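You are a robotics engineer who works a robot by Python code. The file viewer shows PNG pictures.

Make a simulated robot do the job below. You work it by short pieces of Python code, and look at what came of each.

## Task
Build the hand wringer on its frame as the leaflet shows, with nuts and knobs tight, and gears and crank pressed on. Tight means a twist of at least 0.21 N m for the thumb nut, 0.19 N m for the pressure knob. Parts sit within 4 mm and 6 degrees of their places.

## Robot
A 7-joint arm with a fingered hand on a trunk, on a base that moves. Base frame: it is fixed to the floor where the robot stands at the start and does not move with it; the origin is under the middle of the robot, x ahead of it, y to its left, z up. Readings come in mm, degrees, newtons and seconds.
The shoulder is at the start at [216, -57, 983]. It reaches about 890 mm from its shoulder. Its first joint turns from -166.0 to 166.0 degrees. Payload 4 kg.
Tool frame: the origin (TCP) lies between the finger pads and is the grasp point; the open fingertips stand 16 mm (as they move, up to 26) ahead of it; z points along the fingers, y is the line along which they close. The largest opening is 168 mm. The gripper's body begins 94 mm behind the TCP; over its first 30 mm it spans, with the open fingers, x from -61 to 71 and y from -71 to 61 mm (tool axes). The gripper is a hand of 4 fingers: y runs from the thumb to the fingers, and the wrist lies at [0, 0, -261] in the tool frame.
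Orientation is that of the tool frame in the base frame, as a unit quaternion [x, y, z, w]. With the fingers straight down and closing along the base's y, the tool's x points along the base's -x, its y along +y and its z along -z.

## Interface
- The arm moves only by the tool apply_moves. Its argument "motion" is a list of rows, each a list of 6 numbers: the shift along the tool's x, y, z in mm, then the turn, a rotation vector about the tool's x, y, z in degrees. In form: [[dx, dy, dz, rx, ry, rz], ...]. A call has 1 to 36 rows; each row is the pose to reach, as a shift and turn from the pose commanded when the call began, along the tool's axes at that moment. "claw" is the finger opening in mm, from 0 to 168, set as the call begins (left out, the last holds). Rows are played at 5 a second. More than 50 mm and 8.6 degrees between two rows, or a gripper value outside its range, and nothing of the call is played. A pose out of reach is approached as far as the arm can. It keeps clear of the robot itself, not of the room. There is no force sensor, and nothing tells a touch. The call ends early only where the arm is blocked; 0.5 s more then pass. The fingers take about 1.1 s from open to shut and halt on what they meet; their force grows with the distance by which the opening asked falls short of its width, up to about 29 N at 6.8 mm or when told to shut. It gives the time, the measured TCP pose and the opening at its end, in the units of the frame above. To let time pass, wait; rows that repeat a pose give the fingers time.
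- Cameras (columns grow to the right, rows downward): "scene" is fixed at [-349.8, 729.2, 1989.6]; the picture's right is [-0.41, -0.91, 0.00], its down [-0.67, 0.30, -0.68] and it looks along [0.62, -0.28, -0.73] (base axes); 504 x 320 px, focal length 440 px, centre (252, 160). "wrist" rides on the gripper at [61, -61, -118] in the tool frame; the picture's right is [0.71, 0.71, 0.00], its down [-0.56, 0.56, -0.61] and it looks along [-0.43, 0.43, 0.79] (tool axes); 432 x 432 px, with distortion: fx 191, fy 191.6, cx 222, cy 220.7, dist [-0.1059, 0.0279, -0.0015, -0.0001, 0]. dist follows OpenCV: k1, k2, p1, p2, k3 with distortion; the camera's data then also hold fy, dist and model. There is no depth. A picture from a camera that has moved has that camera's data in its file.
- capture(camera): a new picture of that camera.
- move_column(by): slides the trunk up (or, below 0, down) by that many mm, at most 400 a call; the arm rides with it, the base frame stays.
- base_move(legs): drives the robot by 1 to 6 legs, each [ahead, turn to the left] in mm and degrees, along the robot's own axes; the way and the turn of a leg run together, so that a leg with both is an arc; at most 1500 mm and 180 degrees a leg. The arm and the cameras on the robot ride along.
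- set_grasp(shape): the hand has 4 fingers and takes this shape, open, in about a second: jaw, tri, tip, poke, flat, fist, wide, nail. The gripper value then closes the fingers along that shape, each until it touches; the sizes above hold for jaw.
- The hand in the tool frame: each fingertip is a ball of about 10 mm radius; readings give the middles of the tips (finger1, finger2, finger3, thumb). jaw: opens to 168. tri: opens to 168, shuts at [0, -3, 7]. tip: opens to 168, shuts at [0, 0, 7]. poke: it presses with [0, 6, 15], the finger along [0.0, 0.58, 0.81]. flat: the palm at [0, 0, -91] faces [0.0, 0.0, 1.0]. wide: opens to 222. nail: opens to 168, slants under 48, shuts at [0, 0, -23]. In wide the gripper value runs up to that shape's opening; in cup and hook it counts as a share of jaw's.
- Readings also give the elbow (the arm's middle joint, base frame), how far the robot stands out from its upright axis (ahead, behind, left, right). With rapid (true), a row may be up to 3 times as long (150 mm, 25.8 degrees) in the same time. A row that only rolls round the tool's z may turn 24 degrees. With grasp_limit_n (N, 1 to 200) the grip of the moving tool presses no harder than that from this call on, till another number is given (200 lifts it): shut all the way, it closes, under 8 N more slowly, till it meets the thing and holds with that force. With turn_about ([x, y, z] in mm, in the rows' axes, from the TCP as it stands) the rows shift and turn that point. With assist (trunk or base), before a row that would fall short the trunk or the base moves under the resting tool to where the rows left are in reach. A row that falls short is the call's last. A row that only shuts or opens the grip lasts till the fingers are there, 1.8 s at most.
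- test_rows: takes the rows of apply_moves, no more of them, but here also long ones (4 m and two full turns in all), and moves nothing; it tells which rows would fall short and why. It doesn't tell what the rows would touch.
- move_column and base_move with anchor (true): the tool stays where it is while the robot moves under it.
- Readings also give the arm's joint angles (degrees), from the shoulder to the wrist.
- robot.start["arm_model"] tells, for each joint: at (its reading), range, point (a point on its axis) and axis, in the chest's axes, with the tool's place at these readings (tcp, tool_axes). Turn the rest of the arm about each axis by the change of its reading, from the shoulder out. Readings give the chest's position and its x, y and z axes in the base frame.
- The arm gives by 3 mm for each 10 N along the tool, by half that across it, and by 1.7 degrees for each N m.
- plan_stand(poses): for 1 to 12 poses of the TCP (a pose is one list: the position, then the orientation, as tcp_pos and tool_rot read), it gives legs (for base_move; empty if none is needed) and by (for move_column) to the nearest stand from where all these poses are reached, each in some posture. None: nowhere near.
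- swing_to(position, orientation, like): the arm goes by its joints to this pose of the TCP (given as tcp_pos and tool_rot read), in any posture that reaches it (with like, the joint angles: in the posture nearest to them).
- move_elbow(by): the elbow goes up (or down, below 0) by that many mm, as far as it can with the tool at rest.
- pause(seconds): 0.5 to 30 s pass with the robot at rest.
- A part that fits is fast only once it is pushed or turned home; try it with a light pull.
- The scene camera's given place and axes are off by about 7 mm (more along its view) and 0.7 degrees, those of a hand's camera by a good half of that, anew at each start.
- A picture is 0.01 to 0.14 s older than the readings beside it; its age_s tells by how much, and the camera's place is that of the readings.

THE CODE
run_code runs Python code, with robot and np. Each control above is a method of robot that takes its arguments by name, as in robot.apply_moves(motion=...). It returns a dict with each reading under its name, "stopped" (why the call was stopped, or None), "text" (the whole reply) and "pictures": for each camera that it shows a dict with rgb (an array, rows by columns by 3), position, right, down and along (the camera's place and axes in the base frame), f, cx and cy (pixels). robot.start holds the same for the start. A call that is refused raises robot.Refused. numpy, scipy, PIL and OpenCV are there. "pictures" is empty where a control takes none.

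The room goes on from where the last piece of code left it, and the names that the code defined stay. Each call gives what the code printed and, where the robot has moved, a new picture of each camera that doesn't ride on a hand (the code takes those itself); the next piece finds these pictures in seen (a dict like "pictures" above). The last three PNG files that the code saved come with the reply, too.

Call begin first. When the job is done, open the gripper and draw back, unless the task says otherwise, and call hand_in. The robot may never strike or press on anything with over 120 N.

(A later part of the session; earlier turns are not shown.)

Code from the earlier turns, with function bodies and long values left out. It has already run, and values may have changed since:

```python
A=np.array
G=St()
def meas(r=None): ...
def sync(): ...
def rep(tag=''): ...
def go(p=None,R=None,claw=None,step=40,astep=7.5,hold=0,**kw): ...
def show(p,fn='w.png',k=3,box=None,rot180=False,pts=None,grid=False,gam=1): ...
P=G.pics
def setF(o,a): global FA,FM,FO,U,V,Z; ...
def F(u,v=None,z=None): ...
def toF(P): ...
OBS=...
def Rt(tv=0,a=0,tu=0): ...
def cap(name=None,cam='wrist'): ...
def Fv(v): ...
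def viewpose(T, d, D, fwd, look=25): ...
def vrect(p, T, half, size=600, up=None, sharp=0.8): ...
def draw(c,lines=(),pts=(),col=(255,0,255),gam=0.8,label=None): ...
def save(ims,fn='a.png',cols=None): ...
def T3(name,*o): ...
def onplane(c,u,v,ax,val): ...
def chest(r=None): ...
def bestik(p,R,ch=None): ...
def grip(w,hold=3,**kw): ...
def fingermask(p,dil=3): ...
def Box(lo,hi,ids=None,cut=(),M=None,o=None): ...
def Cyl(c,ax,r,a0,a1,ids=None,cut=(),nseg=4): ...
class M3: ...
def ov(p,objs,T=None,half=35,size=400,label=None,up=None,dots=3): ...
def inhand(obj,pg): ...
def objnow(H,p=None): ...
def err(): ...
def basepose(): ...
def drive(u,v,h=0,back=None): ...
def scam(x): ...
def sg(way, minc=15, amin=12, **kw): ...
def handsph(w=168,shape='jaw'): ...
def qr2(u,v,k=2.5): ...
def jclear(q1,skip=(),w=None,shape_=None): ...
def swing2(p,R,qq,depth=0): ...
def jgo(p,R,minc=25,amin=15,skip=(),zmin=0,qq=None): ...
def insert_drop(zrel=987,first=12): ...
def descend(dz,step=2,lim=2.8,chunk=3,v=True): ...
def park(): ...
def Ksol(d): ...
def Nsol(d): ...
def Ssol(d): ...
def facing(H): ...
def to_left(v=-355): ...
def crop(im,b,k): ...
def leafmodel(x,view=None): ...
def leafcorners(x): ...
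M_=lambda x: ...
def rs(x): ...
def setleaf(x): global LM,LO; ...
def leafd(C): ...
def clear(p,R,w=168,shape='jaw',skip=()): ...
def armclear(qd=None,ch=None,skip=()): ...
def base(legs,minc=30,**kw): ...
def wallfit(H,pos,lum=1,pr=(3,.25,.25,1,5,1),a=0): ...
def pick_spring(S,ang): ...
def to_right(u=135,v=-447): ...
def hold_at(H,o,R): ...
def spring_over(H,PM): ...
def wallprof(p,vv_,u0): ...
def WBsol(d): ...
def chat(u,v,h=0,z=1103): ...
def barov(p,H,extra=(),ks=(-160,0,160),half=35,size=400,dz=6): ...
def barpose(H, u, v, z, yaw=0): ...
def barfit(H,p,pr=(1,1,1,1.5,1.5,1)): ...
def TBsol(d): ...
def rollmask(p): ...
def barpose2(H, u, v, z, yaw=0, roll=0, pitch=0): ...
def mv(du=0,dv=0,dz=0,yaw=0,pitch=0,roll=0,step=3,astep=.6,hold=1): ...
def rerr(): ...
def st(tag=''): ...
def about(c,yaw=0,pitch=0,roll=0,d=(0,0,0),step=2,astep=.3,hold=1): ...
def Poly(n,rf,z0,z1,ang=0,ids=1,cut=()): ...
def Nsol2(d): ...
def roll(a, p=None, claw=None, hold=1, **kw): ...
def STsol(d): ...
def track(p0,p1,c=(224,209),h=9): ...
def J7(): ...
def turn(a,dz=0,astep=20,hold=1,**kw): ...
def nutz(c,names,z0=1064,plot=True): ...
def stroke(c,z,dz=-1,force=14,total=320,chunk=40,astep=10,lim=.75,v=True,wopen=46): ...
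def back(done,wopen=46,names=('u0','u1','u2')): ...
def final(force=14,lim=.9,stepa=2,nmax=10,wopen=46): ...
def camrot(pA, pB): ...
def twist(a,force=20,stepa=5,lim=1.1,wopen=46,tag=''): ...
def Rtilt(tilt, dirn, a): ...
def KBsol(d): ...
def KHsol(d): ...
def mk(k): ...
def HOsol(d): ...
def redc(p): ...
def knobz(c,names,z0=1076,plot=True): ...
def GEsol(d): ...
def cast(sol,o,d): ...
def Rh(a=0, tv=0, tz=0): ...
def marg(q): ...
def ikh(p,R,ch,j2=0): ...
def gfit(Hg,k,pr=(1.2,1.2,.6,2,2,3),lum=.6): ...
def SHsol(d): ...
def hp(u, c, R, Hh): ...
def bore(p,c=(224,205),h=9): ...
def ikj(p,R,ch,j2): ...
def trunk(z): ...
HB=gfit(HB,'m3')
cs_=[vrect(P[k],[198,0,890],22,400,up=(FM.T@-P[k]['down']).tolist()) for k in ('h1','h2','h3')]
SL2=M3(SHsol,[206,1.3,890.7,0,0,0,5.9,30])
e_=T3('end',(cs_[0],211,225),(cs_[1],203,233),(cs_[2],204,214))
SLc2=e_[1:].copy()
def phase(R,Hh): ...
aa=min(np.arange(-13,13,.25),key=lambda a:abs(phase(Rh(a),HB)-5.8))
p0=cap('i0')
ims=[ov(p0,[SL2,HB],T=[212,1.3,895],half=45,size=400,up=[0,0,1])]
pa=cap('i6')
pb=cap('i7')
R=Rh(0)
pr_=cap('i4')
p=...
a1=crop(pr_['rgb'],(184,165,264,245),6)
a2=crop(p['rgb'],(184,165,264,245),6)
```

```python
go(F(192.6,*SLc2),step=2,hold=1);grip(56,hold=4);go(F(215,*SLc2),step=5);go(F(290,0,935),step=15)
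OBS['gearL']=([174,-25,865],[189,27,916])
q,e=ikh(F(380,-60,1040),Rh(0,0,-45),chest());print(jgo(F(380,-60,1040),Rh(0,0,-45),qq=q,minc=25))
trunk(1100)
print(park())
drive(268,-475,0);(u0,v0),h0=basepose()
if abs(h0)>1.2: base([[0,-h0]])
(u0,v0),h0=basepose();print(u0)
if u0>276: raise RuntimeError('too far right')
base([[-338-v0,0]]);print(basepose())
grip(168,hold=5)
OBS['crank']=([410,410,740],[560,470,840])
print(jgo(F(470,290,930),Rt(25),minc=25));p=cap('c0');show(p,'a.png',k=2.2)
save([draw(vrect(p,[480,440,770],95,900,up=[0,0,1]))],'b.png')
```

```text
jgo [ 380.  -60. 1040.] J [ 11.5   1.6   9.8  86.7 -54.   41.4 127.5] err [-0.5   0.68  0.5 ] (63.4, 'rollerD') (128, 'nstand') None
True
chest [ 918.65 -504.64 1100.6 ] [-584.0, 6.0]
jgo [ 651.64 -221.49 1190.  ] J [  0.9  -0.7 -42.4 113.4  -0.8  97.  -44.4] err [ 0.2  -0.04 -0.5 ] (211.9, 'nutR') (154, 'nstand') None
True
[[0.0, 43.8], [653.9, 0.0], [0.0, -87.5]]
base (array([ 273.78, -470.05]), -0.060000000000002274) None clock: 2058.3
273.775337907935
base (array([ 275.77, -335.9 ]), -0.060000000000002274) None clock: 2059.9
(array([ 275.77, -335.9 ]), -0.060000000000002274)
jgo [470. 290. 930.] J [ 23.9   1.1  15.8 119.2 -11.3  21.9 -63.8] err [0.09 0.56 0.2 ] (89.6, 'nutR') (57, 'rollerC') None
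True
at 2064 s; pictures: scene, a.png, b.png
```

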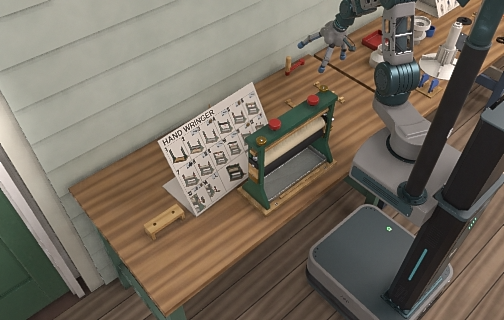

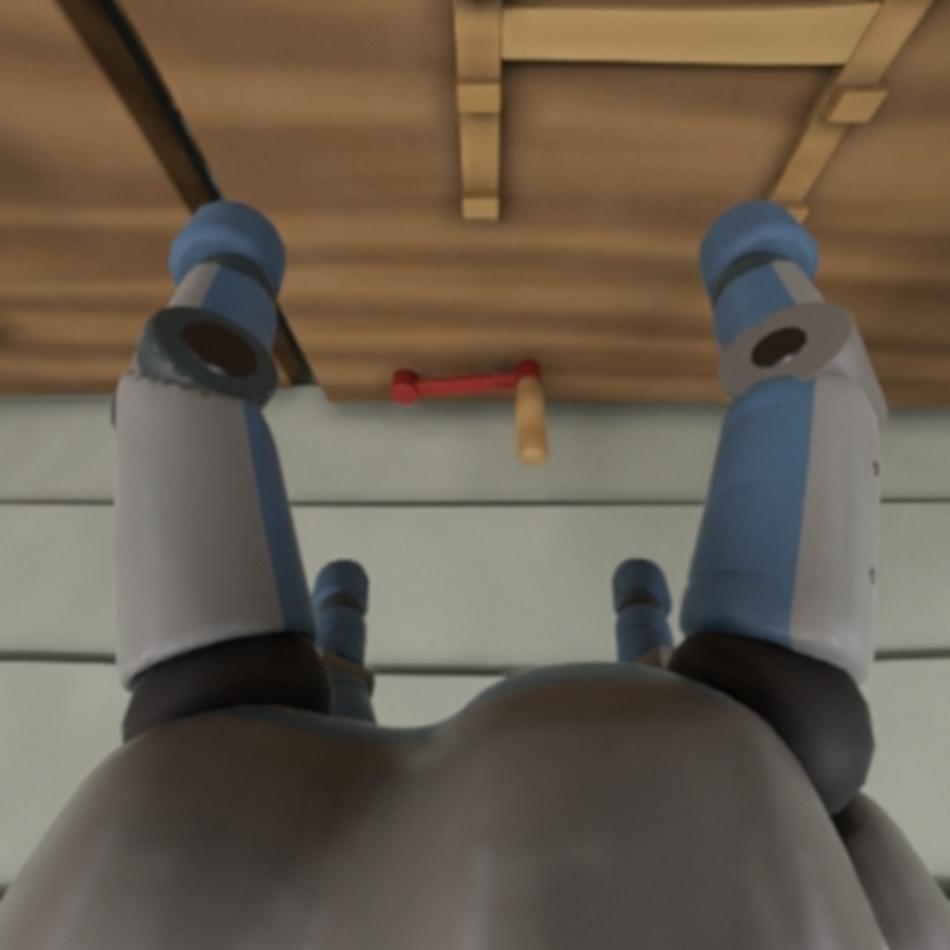

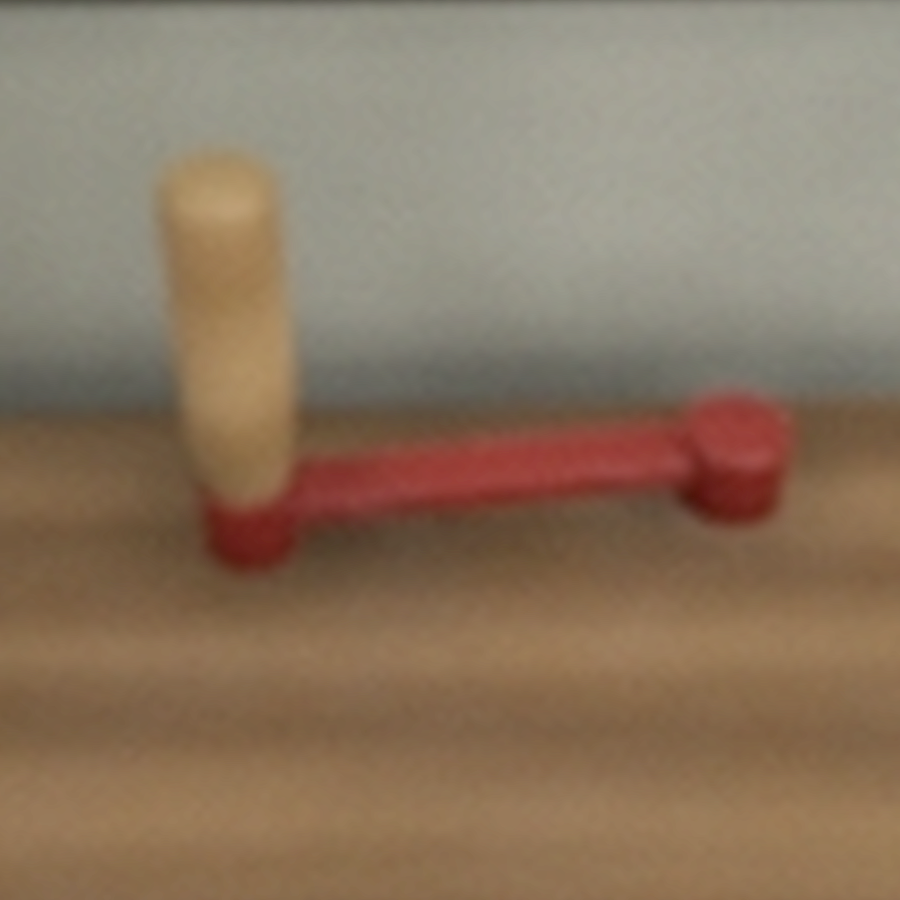

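```python
T=[480,440,770];ks=['c0']
for nm,d,fw,D,lk in (('c1',[0.0,0.85,-0.5],[0,0.5,.85],235,8),('c2',[0.55,0.6,-0.58],[0.3,0.5,.8],250,8),('c3',[-0.45,0.6,-0.66],[-0.2,0.6,.7],255,8)):
    p_,R_=viewpose(T,d,D,fw,look=lk);q,e=bestik(p_,R_)
    print(nm,toF(p_),clear(p_,R_),q.round(),round(e,1),armclear(q))
    if e<1 and jgo(p_,R_,minc=18): cap(nm);ks.append(nm)
save([draw(vrect(P[k],T,85,550,up=[0,0,1])) for k in ks],'b.png',cols=2)
```

```text
c1 [479.05 379.82 883.01] (56.0, 'crank') [ 31.  -6.  37. 119. -21. -23. -70.] 0.0 (133, 'rollerD')
jgo [479.05 379.82 883.01] J [ 30.   -4.   36.9 119.3 -22.  -23.1 -70.9] err [ 1.75 -0.55  0.49] (56.0, 'crank') (113, 'rollerD') None
c2 [431.16 399.8  896.06] (7.0, 'wall') [ -5.   5.  38. 107.  30.  -3. -18.] 0.0 (46, 'gearU')
JGO BLOCKED (6.9, 'wall') (46, 'gearU') 859 [ -4.63   4.5   38.39 107.38  30.27  -2.65 -17.59]
c3 [522.79 405.03 904.56] (2.5, 'wall') [ 42.  -5.  61.  58. -51.  36. -67.] 0.0 (162, 'rollerD')
JGO BLOCKED (-10.4, 'wall') (130, 'rollerD') 884 [ 41.78  -5.32  60.87  58.33 -51.36  35.65 -66.55]
at 2066 s; pictures: scene, b.png
```

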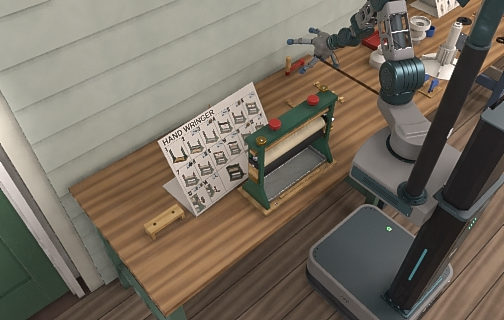

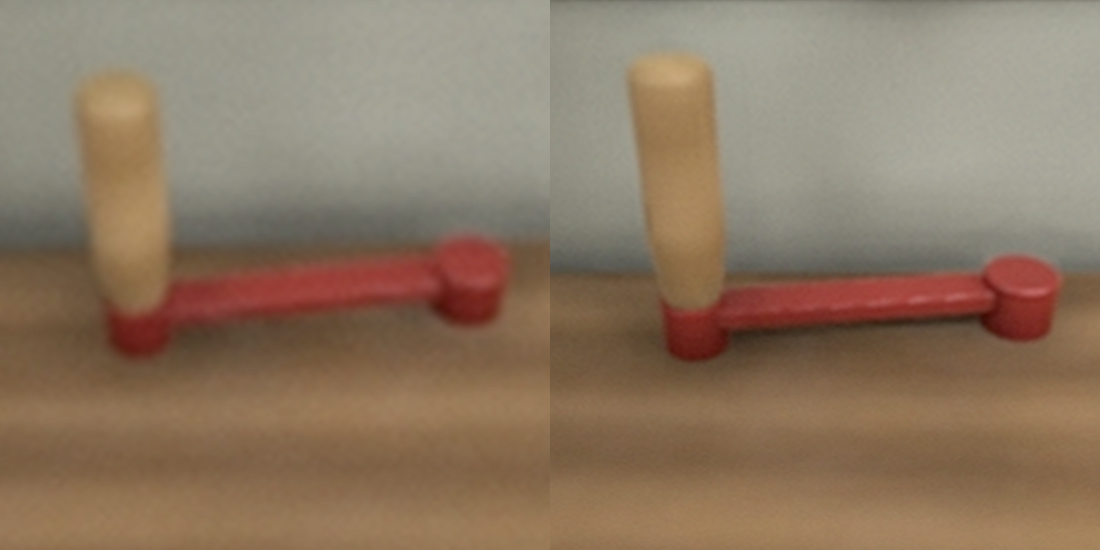

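```python
R=G.R.copy();p0_=G.p.copy()
if sg([(p0_+U*70-V*15,R)],minc=20,step=20,hold=2): cap('c2');ks.append('c2')
if sg([(p0_-U*70-V*15,R)],minc=20,step=20,hold=2): cap('c3');ks.append('c3')
def CRsol(d):
    L,rh,hh,rb,hb,aw,a0,a1,rg,hg=d
    return [Cyl([0,0],2,rh,0,hh,ids=1,nseg=3),Box([-L,-aw,a0],[0,aw,a1],ids=10),Cyl([-L,0],2,rb,0,hb,ids=20,nseg=3),Cyl([-L,0],2,rg,hb+12,hg,ids=30,nseg=3),Cyl([-L,0],2,rg-1.5,hb,hb+12,ids=40,nseg=3)]
c=vrect(P['c1'],T,85,550,up=[0,0,1])
hb_=onplane(c,1018-550,327,2,742.3);hd_=onplane(c,695-550,349,2,742.3);print(hb_,hd_)
CK=M3(CRsol,[*hb_,0,0,np.degrees(np.arctan2(*(hb_-hd_)[1::-1])),np.linalg.norm(hb_-hd_),12,19,10,19,7,10,17,11,92])
CK.fit([mk(k) for k in ks],[3,3,.01,0,0,3,3,2,3,2,3,2,3,3,2,5],lum=.4,iters=(1.5,.8,0),ss=2)
save([ov(P[k],[CK],T=T,half=85,size=550,up=[0,0,1]) for k in ks],'b.png',cols=2)
```

```text
[545.9  452.06 742.3 ] [437.72 438.88 742.3 ]
x [545.51, 454.21, 742.3, 0.0, 0.0, 4.84, 108.79, 12.69, 19.1, 11.98, 19.21, 11.03, 9.69, 14.34, 11.43, 91.02] sd [0.13, 0.12, 0.01, 0.12, 0.15, 0.13, 0.16, 0.17, 0.31, 0.1, 0.2, 0.1, 0.08, 0.21] res [5.2, 5.8, 6.0, 7.7]
at 2069 s; pictures: scene, b.png
```

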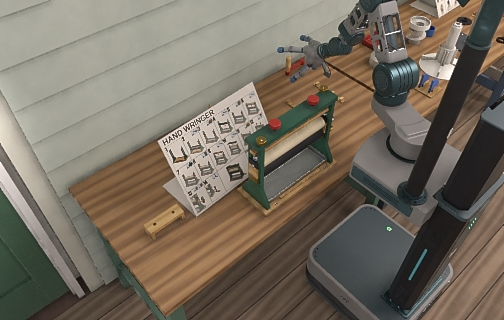

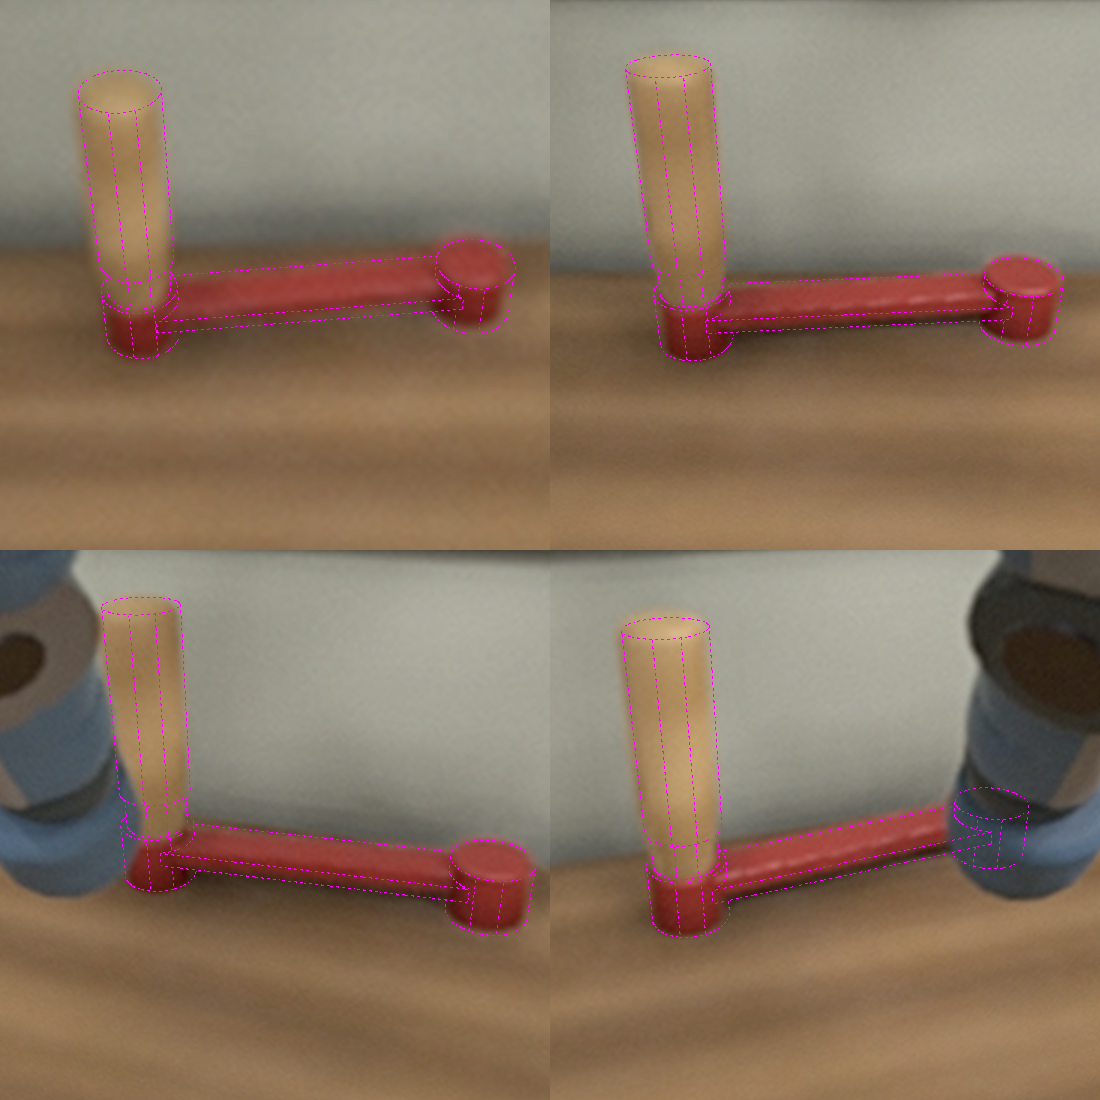

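```python
CK.x[6:]=[108.8,12.1,19,10.6,19,7.5,11,17.5,11.4,91]
o,Rc=CK.pose();hd=toF(o+Rc@A([-108.8,0,0]));print(hd)
R=Rt(35);tz=R[:,2]
def hdl(z,c=None): 
    c=hd if c is None else c
    return F(c[0],c[1],z)-tz*6.5
print([clear(hdl(z),R,50,'jaw',skip=('crank',)) for z in (815,850,880)],bestik(hdl(815),R),armclear(bestik(hdl(815),R)[0]))
grip(50,hold=6)
print(sg([(hdl(885)-V*30,R),(hdl(868),R)],minc=10,step=15,hold=2));rep()
p=cap('c4');show(p,'a.png',k=2)
C2=M3(CRsol,CK.x.copy());C2.fit([mk('c4')],[2,2,0,0,0,1]+[0]*10,lum=.4,iters=(1,0),ss=2)
save([ov(p,[C2],T=[460,445,790],half=85,size=600,up=[0,0,1])],'b.png')
```

```text
[437.09 445.04 742.3 ]
[(24.5, 'wall'), (24.5, 'wall'), (24.5, 'wall')] (array([ 28.76, -16.87,  51.28,  90.45,  -6.82,   3.83, -54.39]), np.float64(0.0019742429994461653)) (127, 'rollerD')
NOT MOVED [(4.4, 'crank')] every row is in reach
fingertips at the last pose, as now bent (base frame): [[1065.0, -83.0, 854.0], [1103.0, -71.0, 881.0], [1117.0, -117.0, 881.0], [1079.0, -129.0, 853.0]]
False
 t=2073.3 tcp [1058.7 -110.3  889. ] err [ 0.08 -0.54 -1.32] rerr [-0.09  0.03  0.17] w 49.4 stop None J [ 19.5  -2.2  35.5 102.6  -9.9   8.1 -58.2]
x [543.75, 456.1, 742.3, 0.0, 0.0, 6.64, 108.8, 12.1, 19.0, 10.6, 19.0, 7.5, 11.0, 17.5, 11.4, 91.0] sd [0.11, 0.18, 0.16] res [5.9]
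at 2073 s; pictures: scene, a.png, b.png
```

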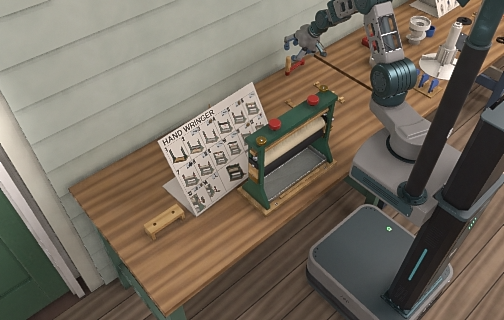

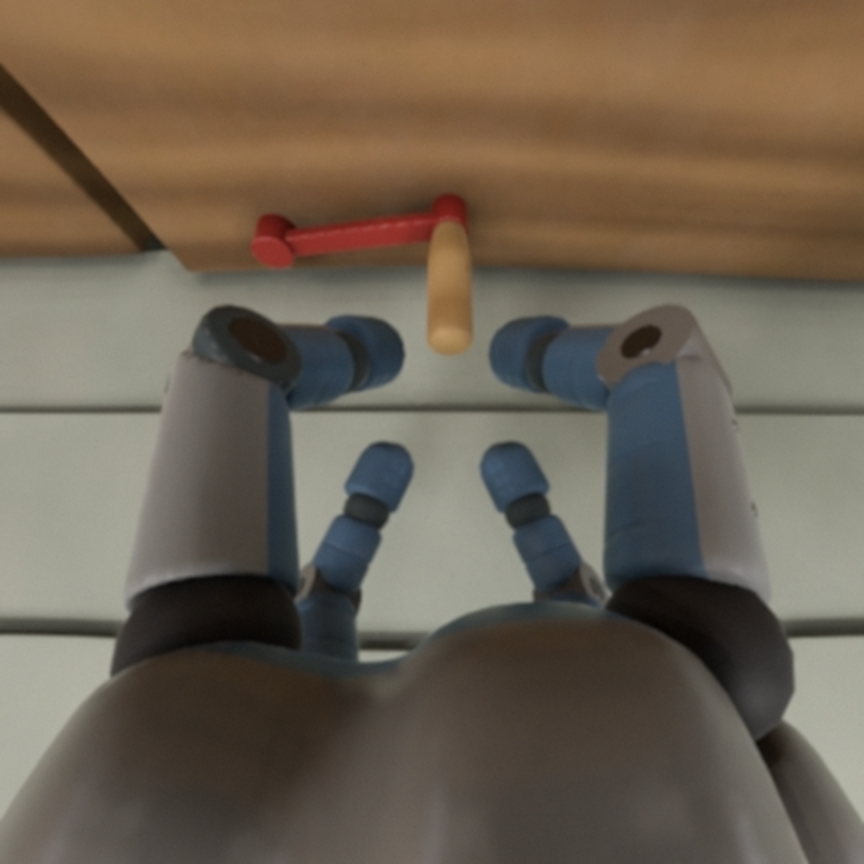

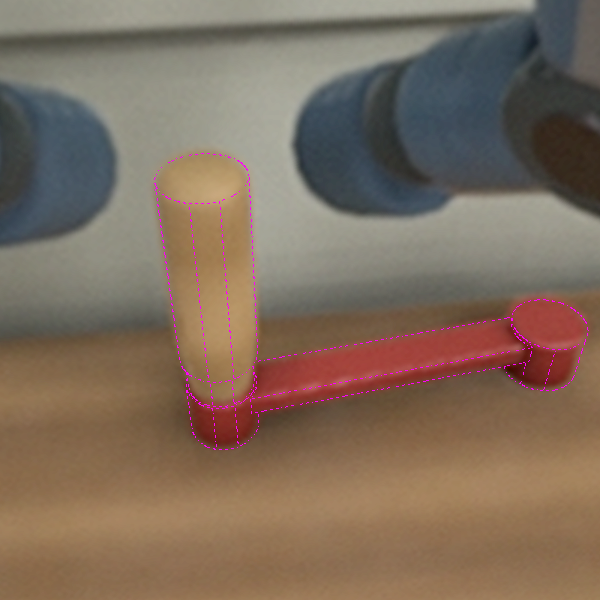

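```python
OBS.pop('crank');hd=A([436.1,444.0,742.3])
go(hdl(866),step=10);go(hdl(840),step=6,hold=1);go(hdl(815),step=5,hold=2);st();p=cap('c5')
C2.fit([mk('c5')],[2,2,0,0,0,1]+[0]*10,lum=.4,iters=(1,0),ss=2);o,Rc=C2.pose();print(toF(o+Rc@A([-108.8,0,0])))
grip(0,hold=6,grasp_limit_n=20);st();print(G.last['fingertips']);pg=cap('c6')
go(G.p+Z*12,step=3,hold=2);st();p2=cap('c7')
save([draw(vrect(q,[470,445,785],90,400,up=[0,0,1])) for q in (p,pg,p2)],'b.png');show(p2,'a.png',k=2)
```

```text
cmd [436.1  440.27 820.32] err [ 0.03 -0.52  0.18] rerr [ 0.04 -0.13  0.15] w 49.4
x [543.96, 455.3, 742.3, 0.0, 0.0, 7.08, 108.8, 12.1, 19.0, 10.6, 19.0, 7.5, 11.0, 17.5, 11.4, 91.0] sd [0.1, 0.2, 0.18] res [7.0]
[435.99 441.89 742.3 ]
 cmd [436.1  440.27 820.32] err [ 0.13 -0.87 -0.22] rerr [-0.06 -0.04  0.06] w 22.6
[[19.1, 0.2, 5.6], [-0.3, 21.1, 5.5], [-20.1, -0.1, 5.9], [0.0, -18.2, 6.2]]
 cmd [436.1  440.27 832.32] err [-0.68 -1.45 -0.22] rerr [-0.06 -0.04  0.06] w 22.6
at 2081 s; pictures: scene, b.png, a.png
```

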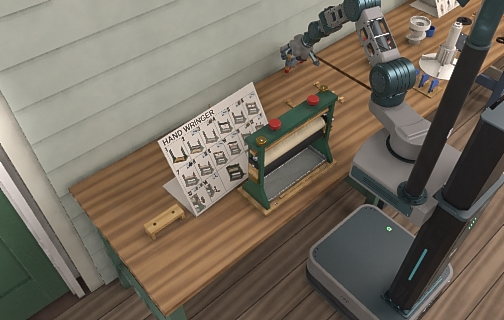

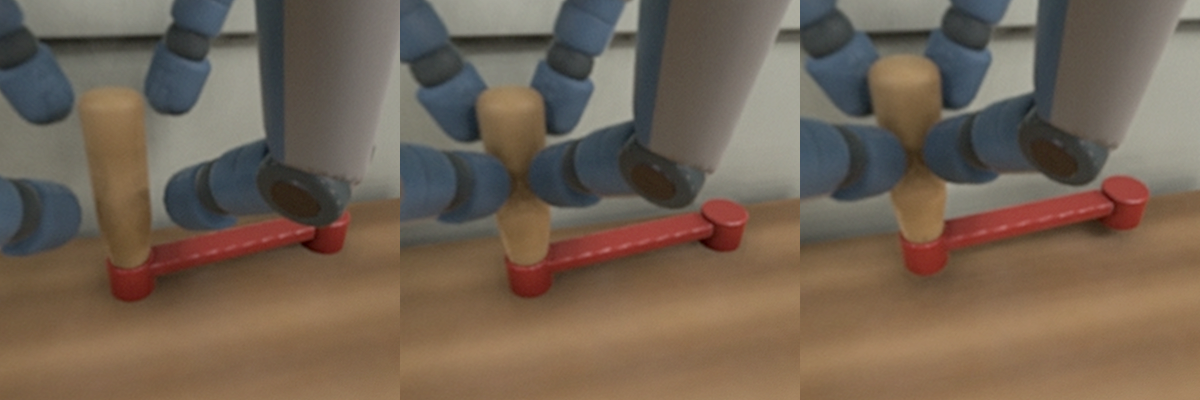

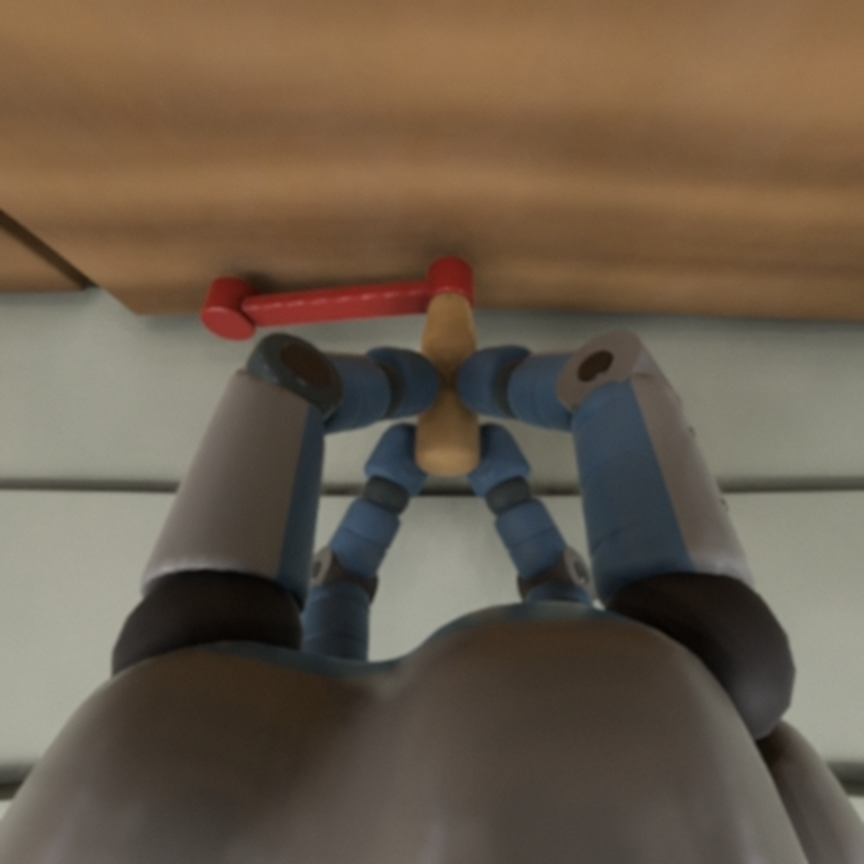

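```python
print(sg([(hdl(880)-V*15,R),(hdl(890,[440,330]),R)],minc=15,step=15))
base([[-135,0]]);sync()
tg=A([440,35.]);q,e=bestik(hdl(815,tg),R);print(q,e,armclear(q),clear(hdl(815,tg),R,50))
print(sg([(hdl(890,[440,120]),R),(hdl(880,tg),R),(hdl(832,tg),R)],minc=15,step=15,hold=1));rep()
p=cap('c8');show(p,'a.png',k=2)
HC=inhand(C2,P['c6']);d=mk('c8');HC.fit([d],[3,3,3,4,4,4]+[0]*10,lum=.3,iters=(2,1,0),ss=2);print(objnow(HC,p['est']))
save([ov(p,[HC],T=[480,40,790],half=90,size=600,up=[0,0,1])],'b.png')
```

```text
True
base (array([ 276.61, -472.39]), 0.13999999999999702) None clock: 2086.5
[ 67.63 -63.96  29.09 143.    -2.34 -27.03 -49.06] 0.0008847184867508548 (221, 'rollerC') (49.3, 'table')
True
 t=2091.8 tcp [ 696.6 -224.8  837.2] err [ 0.04  0.49 -0.12] rerr [-0.11 -0.08  0.15] w 22.4 stop None J [ 70.2 -67.3  24.9 142.4  -1.8 -22.3 -48.2]
x [-54.83, -94.09, 73.97, -8.45, -5.53, 1.16, 108.8, 12.1, 19.0, 10.6, 19.0, 7.5, 11.0, 17.5, 11.4, 91.0] sd [0.19, 0.19, 0.28, 0.4, 0.28, 0.17] res [6.9]
(array([545.17,  51.3 , 760.94]), array([10.08,  1.68,  7.37]))
at 2092 s; pictures: scene, a.png, b.png
```

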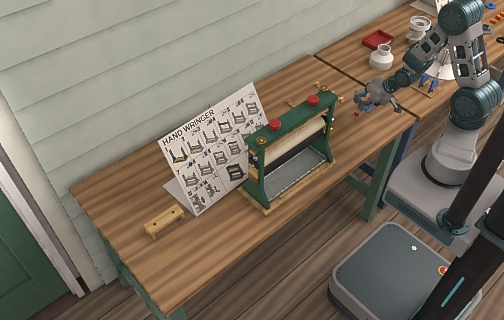

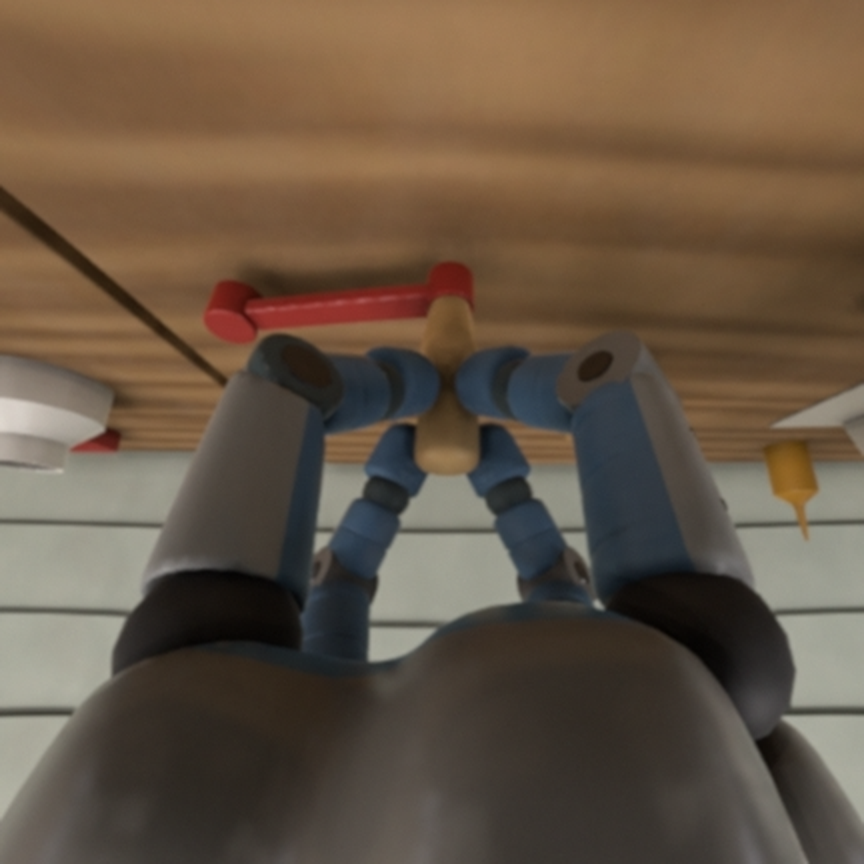

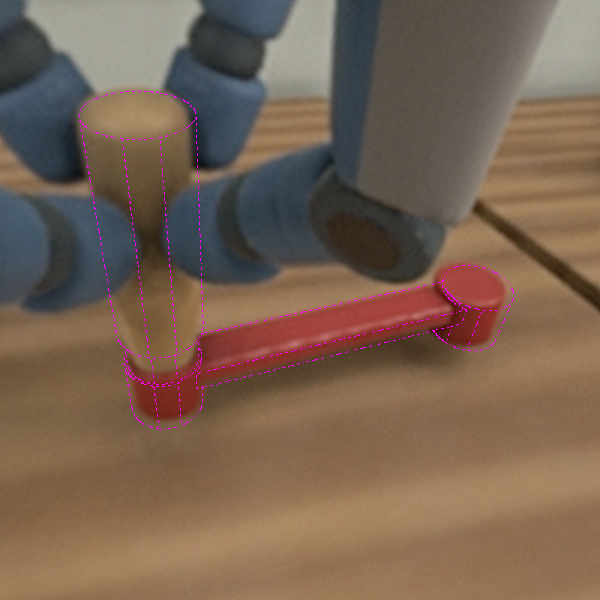

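```python
about([440,40,760],roll=-6,astep=2)
for i in range(10):
    mv(dz=-2.5);st()
    if err()[2]>2.2: break
grip(0,hold=4,grasp_limit_n=3);grip(32,hold=4);grip(52,hold=4)
p=cap('c9');go(G.p+Z*60,step=10,hold=1);p2=cap('c10');show(p2,'a.png',k=2)
save([draw(vrect(q,[480,45,785],90,500,up=[0,0,1])) for q in (p,p2)],'b.png')
```

```text
cmd [440.    39.4  835.31] err [ 1.43 -1.2   0.79] rerr [-0.07 -0.09  0.25] w 22.4
 cmd [440.    39.4  832.81] err [ 0.45 -1.64  0.29] rerr [-0.07 -0.09  0.25] w 22.4
 cmd [440.    39.4  830.31] err [ 0.51 -1.13  1.29] rerr [-0.07 -0.09  0.25] w 22.4
 cmd [440.    39.4  827.81] err [-0.77  2.51  0.59] rerr [-0.07 -0.09  0.25] w 22.4
 cmd [440.    39.4  825.31] err [-0.49  1.07  0.89] rerr [-0.07 -0.09  0.25] w 22.6
 cmd [440.    39.4  822.81] err [0.55 0.01 0.19] rerr [-0.07 -0.09  0.25] w 22.7
 cmd [440.    39.4  820.31] err [ 1.85 -0.5   0.19] rerr [-0.07 -0.09  0.25] w 22.7
 cmd [440.    39.4  817.81] err [0.1  0.25 1.49] rerr [-0.04 -0.08  0.22] w 22.8
 cmd [440.    39.4  815.31] err [0.03 0.7  3.79] rerr [ 0.05 -0.14  0.21] w 22.6
at 2108 s; pictures: scene, a.png, b.png
```

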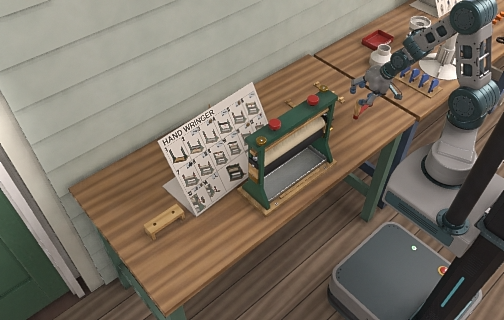

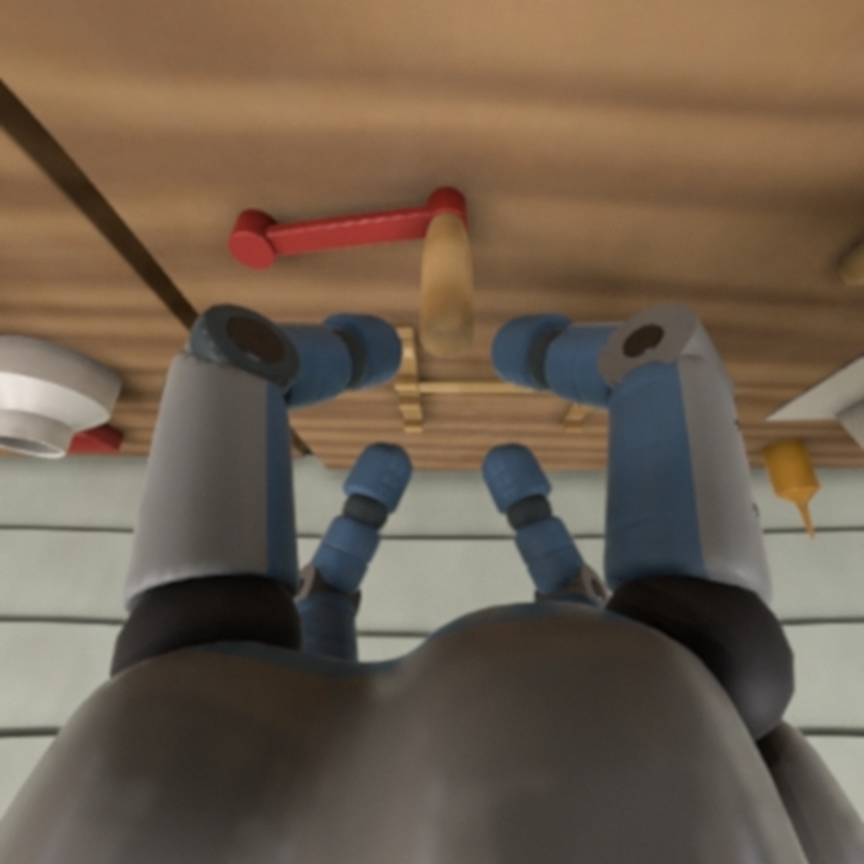

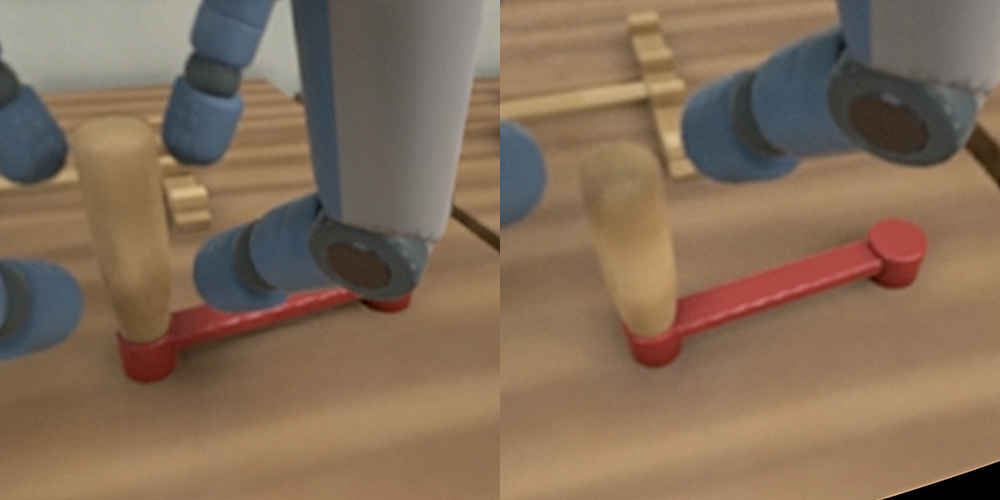

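```python
CK.x[:6]=[548,54,742.3,0,0,7];CK.fit([mk('c10'),mk('c9')],[6,6,0,0,0,3]+[0]*10,lum=.3,iters=(3,1.5,0),ss=2)
OBS['crankH']=([424,25,740],[456,57,836]);OBS['crankA']=([424,25,740],[562,70,762])
print(sg([(G.p+Z*70,G.R)],minc=15,step=20))
print(park());drive(900,-505,43);print(basepose())
u,v=CK.x[:2];a=90+CK.x[5];R=Rt(0,a);q,e=bestik(F(u,v,900),R);print(q,e,armclear(q))
print(jgo(F(u,v,900),R,minc=25));go(F(u,v,830),claw=60,step=15,hold=2);rep()
p=cap('d0');show(p,'a.png',k=2)
turn(70,astep=18,hold=2);cap('d1');turn(-120,astep=18,hold=2);cap('d2');turn(50,astep=18,hold=1);rep()
CK.fit([mk(k) for k in ('d0','d1','d2','c10')],[3,3,0,0,0,3,2,1,2,1,2,1,0,2,1,3],lum=.25,iters=(1.5,0,0),ss=2)
save([ov(P[k],[CK],T=[u-30,v,755],half=60,size=500) for k in ('d0','d1','d2','c10')],'b.png',cols=2)
```

```text
x [548.45, 54.68, 742.3, 0.0, 0.0, 6.85, 108.8, 12.1, 19.0, 10.6, 19.0, 7.5, 11.0, 17.5, 11.4, 91.0] sd [0.09, 0.1, 0.1] res [4.3, 6.2]
True
jgo [ 275.68  -82.3  1190.  ] J [  1.6  -2.6 -41.6 113.1  -1.2  96.4 -42.9] err [ 0.07  0.13 -1.1 ] (84.8, 'crankH') (170, 'topbar') None
True
[[0.0, 86.9], [-624.2, 0.0], [0.0, -44.0]]
base (array([ 892.56, -507.74]), 43.34) None clock: 2121.2
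(array([ 892.56, -507.74]), 43.34)
[  32.81  -26.47   37.87   85.02   -0.01   57.11 -104.69] 0.005025262933769643 (128, 'nstand')
jgo [548.45  54.68 900.  ] J [  30.1  -22.6   37.    86.2   -0.5   56.8 -105.7] err [-0.83  0.06  0.1 ] (79.3, 'crankH') (128, 'nstand') None
True
 t=2125.7 tcp [ 750.9 -322.3  830.1] err [-0.19 -0.39  0.1 ] rerr [0.12 0.22 0.28] w 58.8 stop None J [  30.1  -22.5   45.1   87.8   -0.4   47.  -105.8]
 t=2130.0 tcp [ 750.8 -321.6  828.8] err [-0.29  0.31 -1.2 ] rerr [ 0.09  0.06 -0.45] w 58.8 stop None J [  30.1  -22.8   45.1   87.8    0.    47.1 -105.3]
x [549.34, 57.27, 742.3, 0.0, 0.0, 6.68, 109.34, 12.87, 16.41, 11.15, 19.65, 8.6, 11.0, 12.02, 11.88, 89.03] sd [0.07, 0.05, 0.05, 0.13, 0.05, 0.14, 0.1, 0.31, 0.06, 0.13, 0.14, 0.37] res [3.2, 2.4, 4.7, 3.7]
at 2130 s; pictures: scene, a.png, b.png
```

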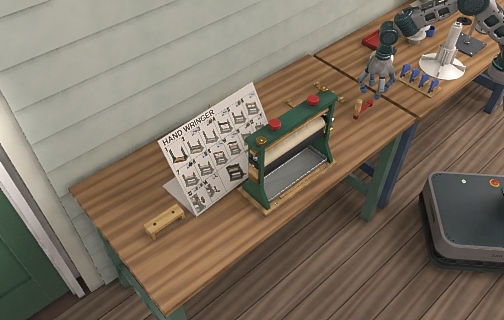

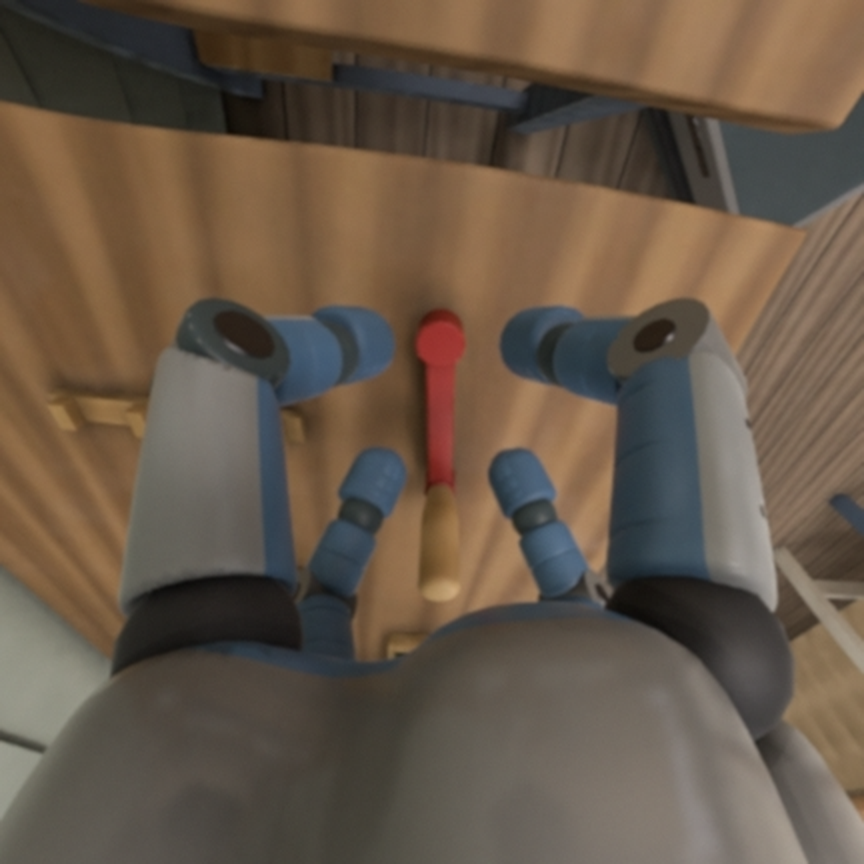

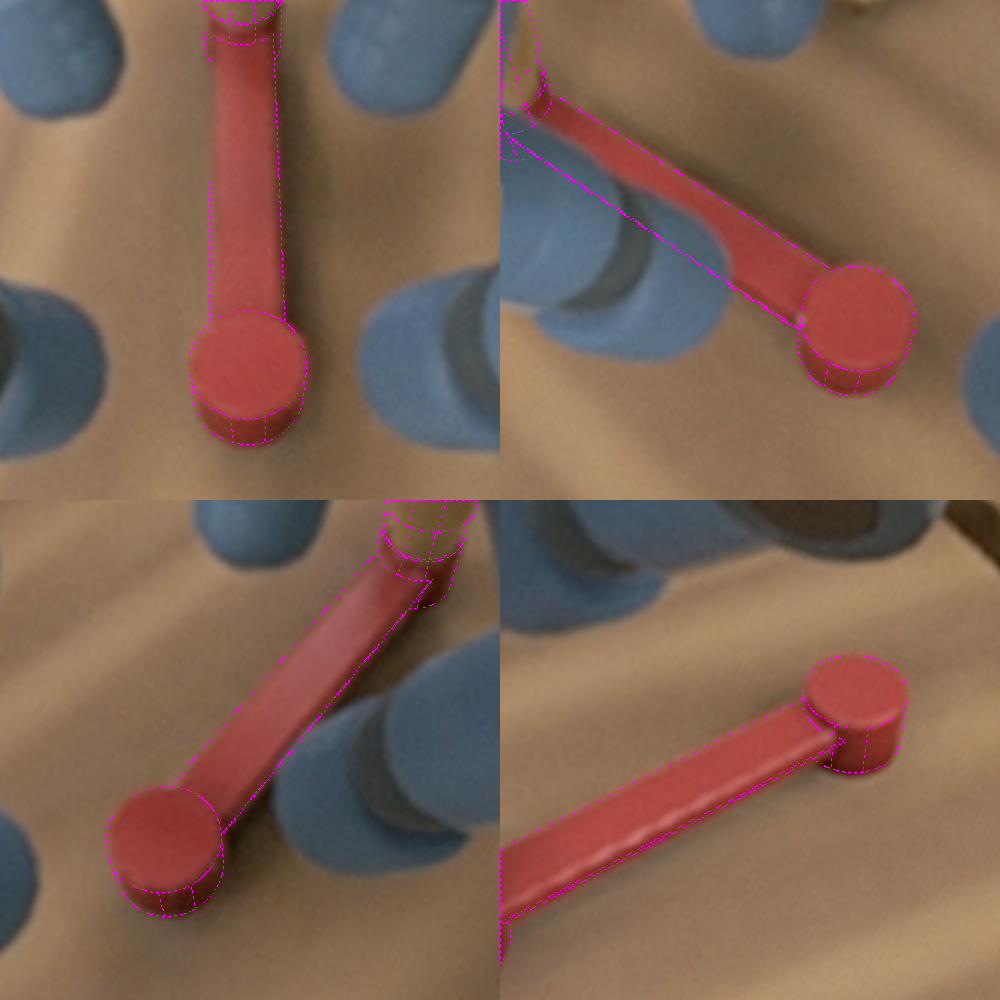

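```python
CK.x[12:14]=[7,13.5];CK.x[11]=7.7
CK.fit([mk(k) for k in ('d0','d1','d2')],[1,1,1,0,0,1,0,.5,1.5,0,0,.5,.5,1,0,0],lum=.2,iters=(0,0),ss=2)
u,v=CK.x[:2];a=90+CK.x[5];R=Rt(0,a);OBS.pop('crankH');OBS.pop('crankA')
go(F(u,v,785),R,claw=46,step=12,hold=1);go(F(u,v,761.3),step=5,hold=2);st();p=cap('d3')
C2=M3(CRsol,CK.x.copy());C2.fit([mk('d3')],[2,2,0,0,0,1]+[0]*10,lum=.2,iters=(1,0),ss=2);d=C2.x[:2]-toF(p['est'][0])[:2];print('rel',d);assert np.linalg.norm(d)<2
go(G.p+Fv([d[0]*.6,d[1]*.6,0]),step=2)
grip(0,hold=6,grasp_limit_n=200);st();print(G.last['fingertips']);pg=cap('d4')
go(G.p+Z*12,step=3,hold=2);go(G.p+Z*20,step=6,hold=2);st();print(G.last['fingertips']);p2=cap('d5')
HC=inhand(C2,p);print(HC.x[:3])
save([ov(q,[HC],T=toF(q['est'][0])-[30,3,0],half=65,size=400) for q in (p,pg,p2)],'b.png');show(p2,'a.png',k=2)
```

```text
x [549.28, 57.39, 741.81, 0.0, 0.0, 6.48, 109.34, 12.81, 16.95, 11.15, 19.65, 7.93, 7.2, 13.36, 11.88, 89.03] sd [0.08, 0.05, 0.22, 0.06, 0.06, 0.28, 0.07, 0.43, 0.29] res [2.8, 2.2, 3.9]
 cmd [549.28  57.39 761.3 ] err [-0.9   1.19  0.1 ] rerr [-0.11 -0.03  0.16] w 45.3
x [549.05, 57.73, 741.81, 0.0, 0.0, 6.69, 109.34, 12.81, 16.95, 11.15, 19.65, 7.93, 7.2, 13.36, 11.88, 89.03] sd [0.13, 0.08, 0.12] res [3.6]
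rel [ 0.21 -0.25]
 cmd [549.41  57.24 761.3 ] err [-1.24  0.98 -0.4 ] rerr [-0.11 -0.03  0.23] w 20.9
[[18.1, 0.4, 4.9], [0.0, 20.3, 7.3], [-20.1, -0.3, 5.8], [-0.4, -16.9, 6.0]]
 cmd [549.41  57.24 793.3 ] err [-0.21  0.25 -1.3 ] rerr [-0.04 -0.25  0.23] w 21.5
[[18.1, 0.4, 4.9], [0.2, 20.5, 5.8], [-20.1, -0.3, 5.8], [-0.4, -16.9, 6.0]]
[ 0.3   0.05 19.54]
at 2139 s; pictures: scene, b.png, a.png
```

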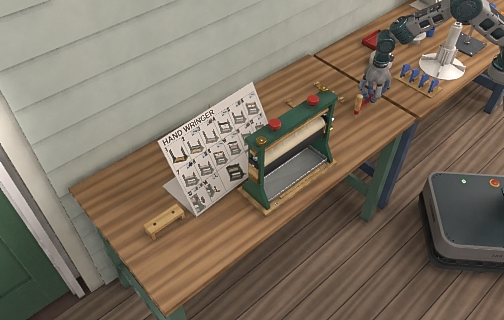

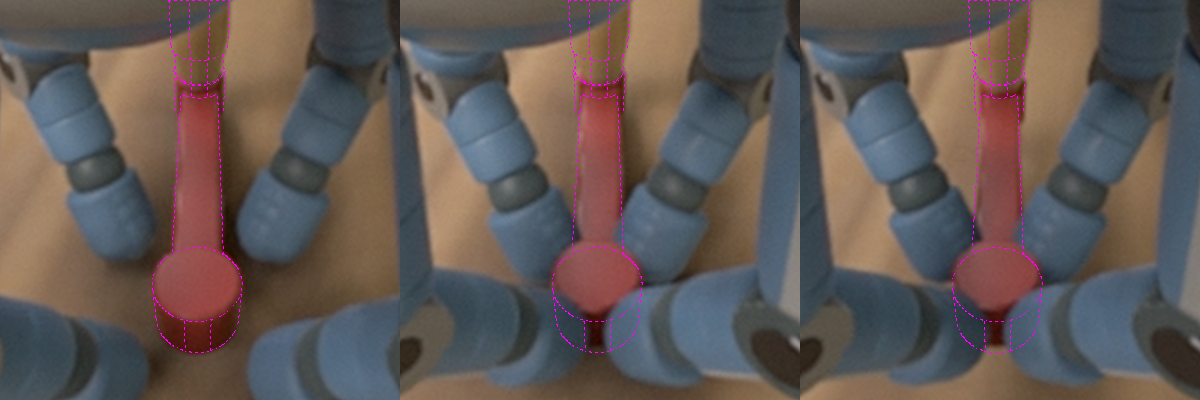

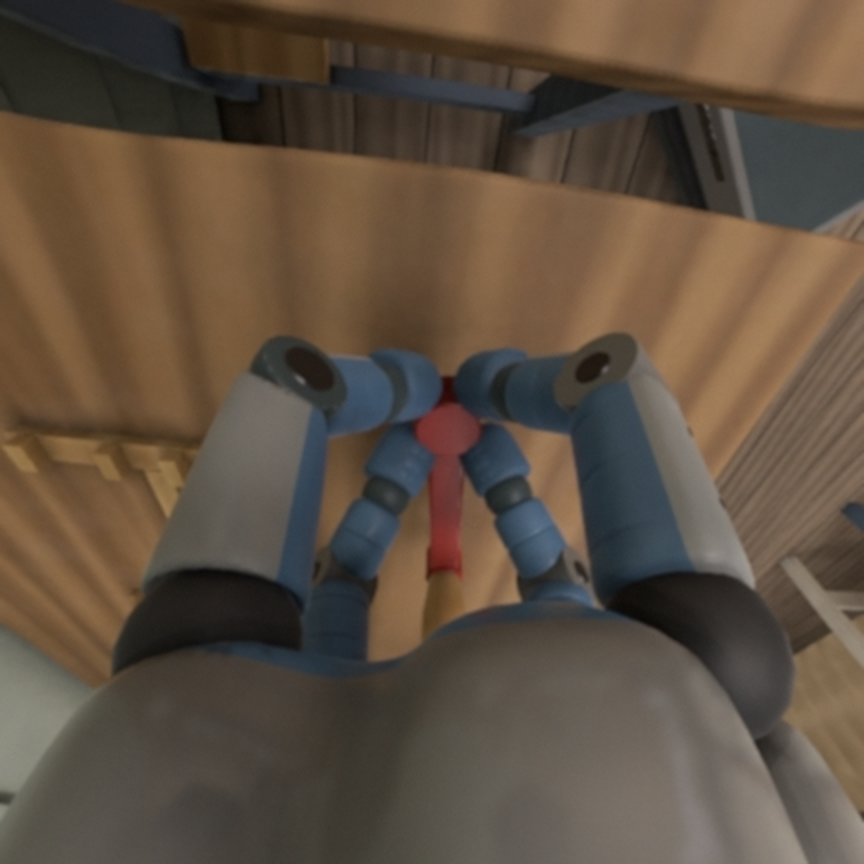

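```python
print(sg([(F(530,30,900),R),(F(490,-20,1040),R)],minc=30,step=20))
turn(180+a-90,astep=10);rep();print(armclear())
trunk(1000);print(toF(G.p))
q,e=ikh(F(400,-20,1020),Rh(0,0,-45),chest());print(q,e)
print(jgo(F(400,-20,1020),Rh(0,0,-45),qq=q,minc=40))
trunk(965)
q,e=ikh(F(290,0,920),Rh(0),chest());print(q,e)
print(jgo(F(290,0,920),Rh(0),qq=q,minc=25,zmin=900));go(hold=2);rep()
p=cap('e0');show(p,'a.png',k=2.2)
HC.x[:6]=[-.6,1.0,19.5,0,0,0]
def cfit(Hc,k,pr=(1.5,1.5,1,3,3,3)):
    Hx=M3(CRsol,Hc.x.copy(),Hc.R0,'T');d=dict(P[k]);d['mask']=fingermask(d,1);Hx.fit([d],list(pr)+[0]*10,lum=.2,iters=(1,0),ss=2,verbose=False);print(k,Hx.x[:6],np.round(Hx.res,1));return Hx
for k in ('d4','d5','e0'): Hx=cfit(HC,k)
save([ov(P[k],[Hx],T=toF(Hx.pose(P[k])[0]+Hx.pose(P[k])[1]@A([-30,0,10])),half=60,size=550,up=(FM.T@-P[k]['down']).tolist()) for k in ('d5','e0')],'b.png')
```

```text
True
 t=2147.3 tcp [ 663.7 -288.6 1039.4] err [ 1.26 -0.34 -0.6 ] rerr [-0.04 -0.16  0.  ] w 20.7 stop None J [ 1.6  4.1 19.5 84.7  0.8 75.8 82. ]
(203, 'nstand')
chest [ 891.29 -509.44 1000.6 ] [-483.0, 107.0]
[490.69 -19.62 939.2 ]
[ 19.35   0.    12.95  94.69 -52.73  35.86 115.03] 3.174191151821437e-13
jgo [ 400.  -20. 1020.] J [ 18.9   0.6  13.2  94.  -53.1  36.3 115.3] err [-1.49 -0.72 -0.4 ] (179.0, 'table') (136, 'pegs') None
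True
chest [ 893.01 -509.98  964.5 ] [-449.0, 141.0]
[ 18.21  -0.    52.71  94.76 -75.72 -21.15  80.18] 2.8185320294885863e-13
jgo [290.   0. 920.] J [ 19.   -1.1  52.5  95.2 -75.4 -21.5  80.3] err [-0.32  0.42  0.6 ] (65.5, 'rollerD') (123, 'table') None
True
 t=2155.2 tcp [622.4 -90.9 920.5] err [0.21 0.43 0.5 ] rerr [-0.21 -0.02 -0.18] w 20.0 stop None J [ 19.   -1.1  52.4  95.2 -75.3 -21.4  80.3]
d4 [-2.    1.27 19.96  1.28  0.99  0.11] [5.1]
d5 [-1.77  1.06 19.93  1.88  2.04  0.16] [4.2]
e0 [-0.99  2.27 20.76  0.38  0.43  1.71] [4.6]
at 2155 s; pictures: scene, a.png, b.png
```

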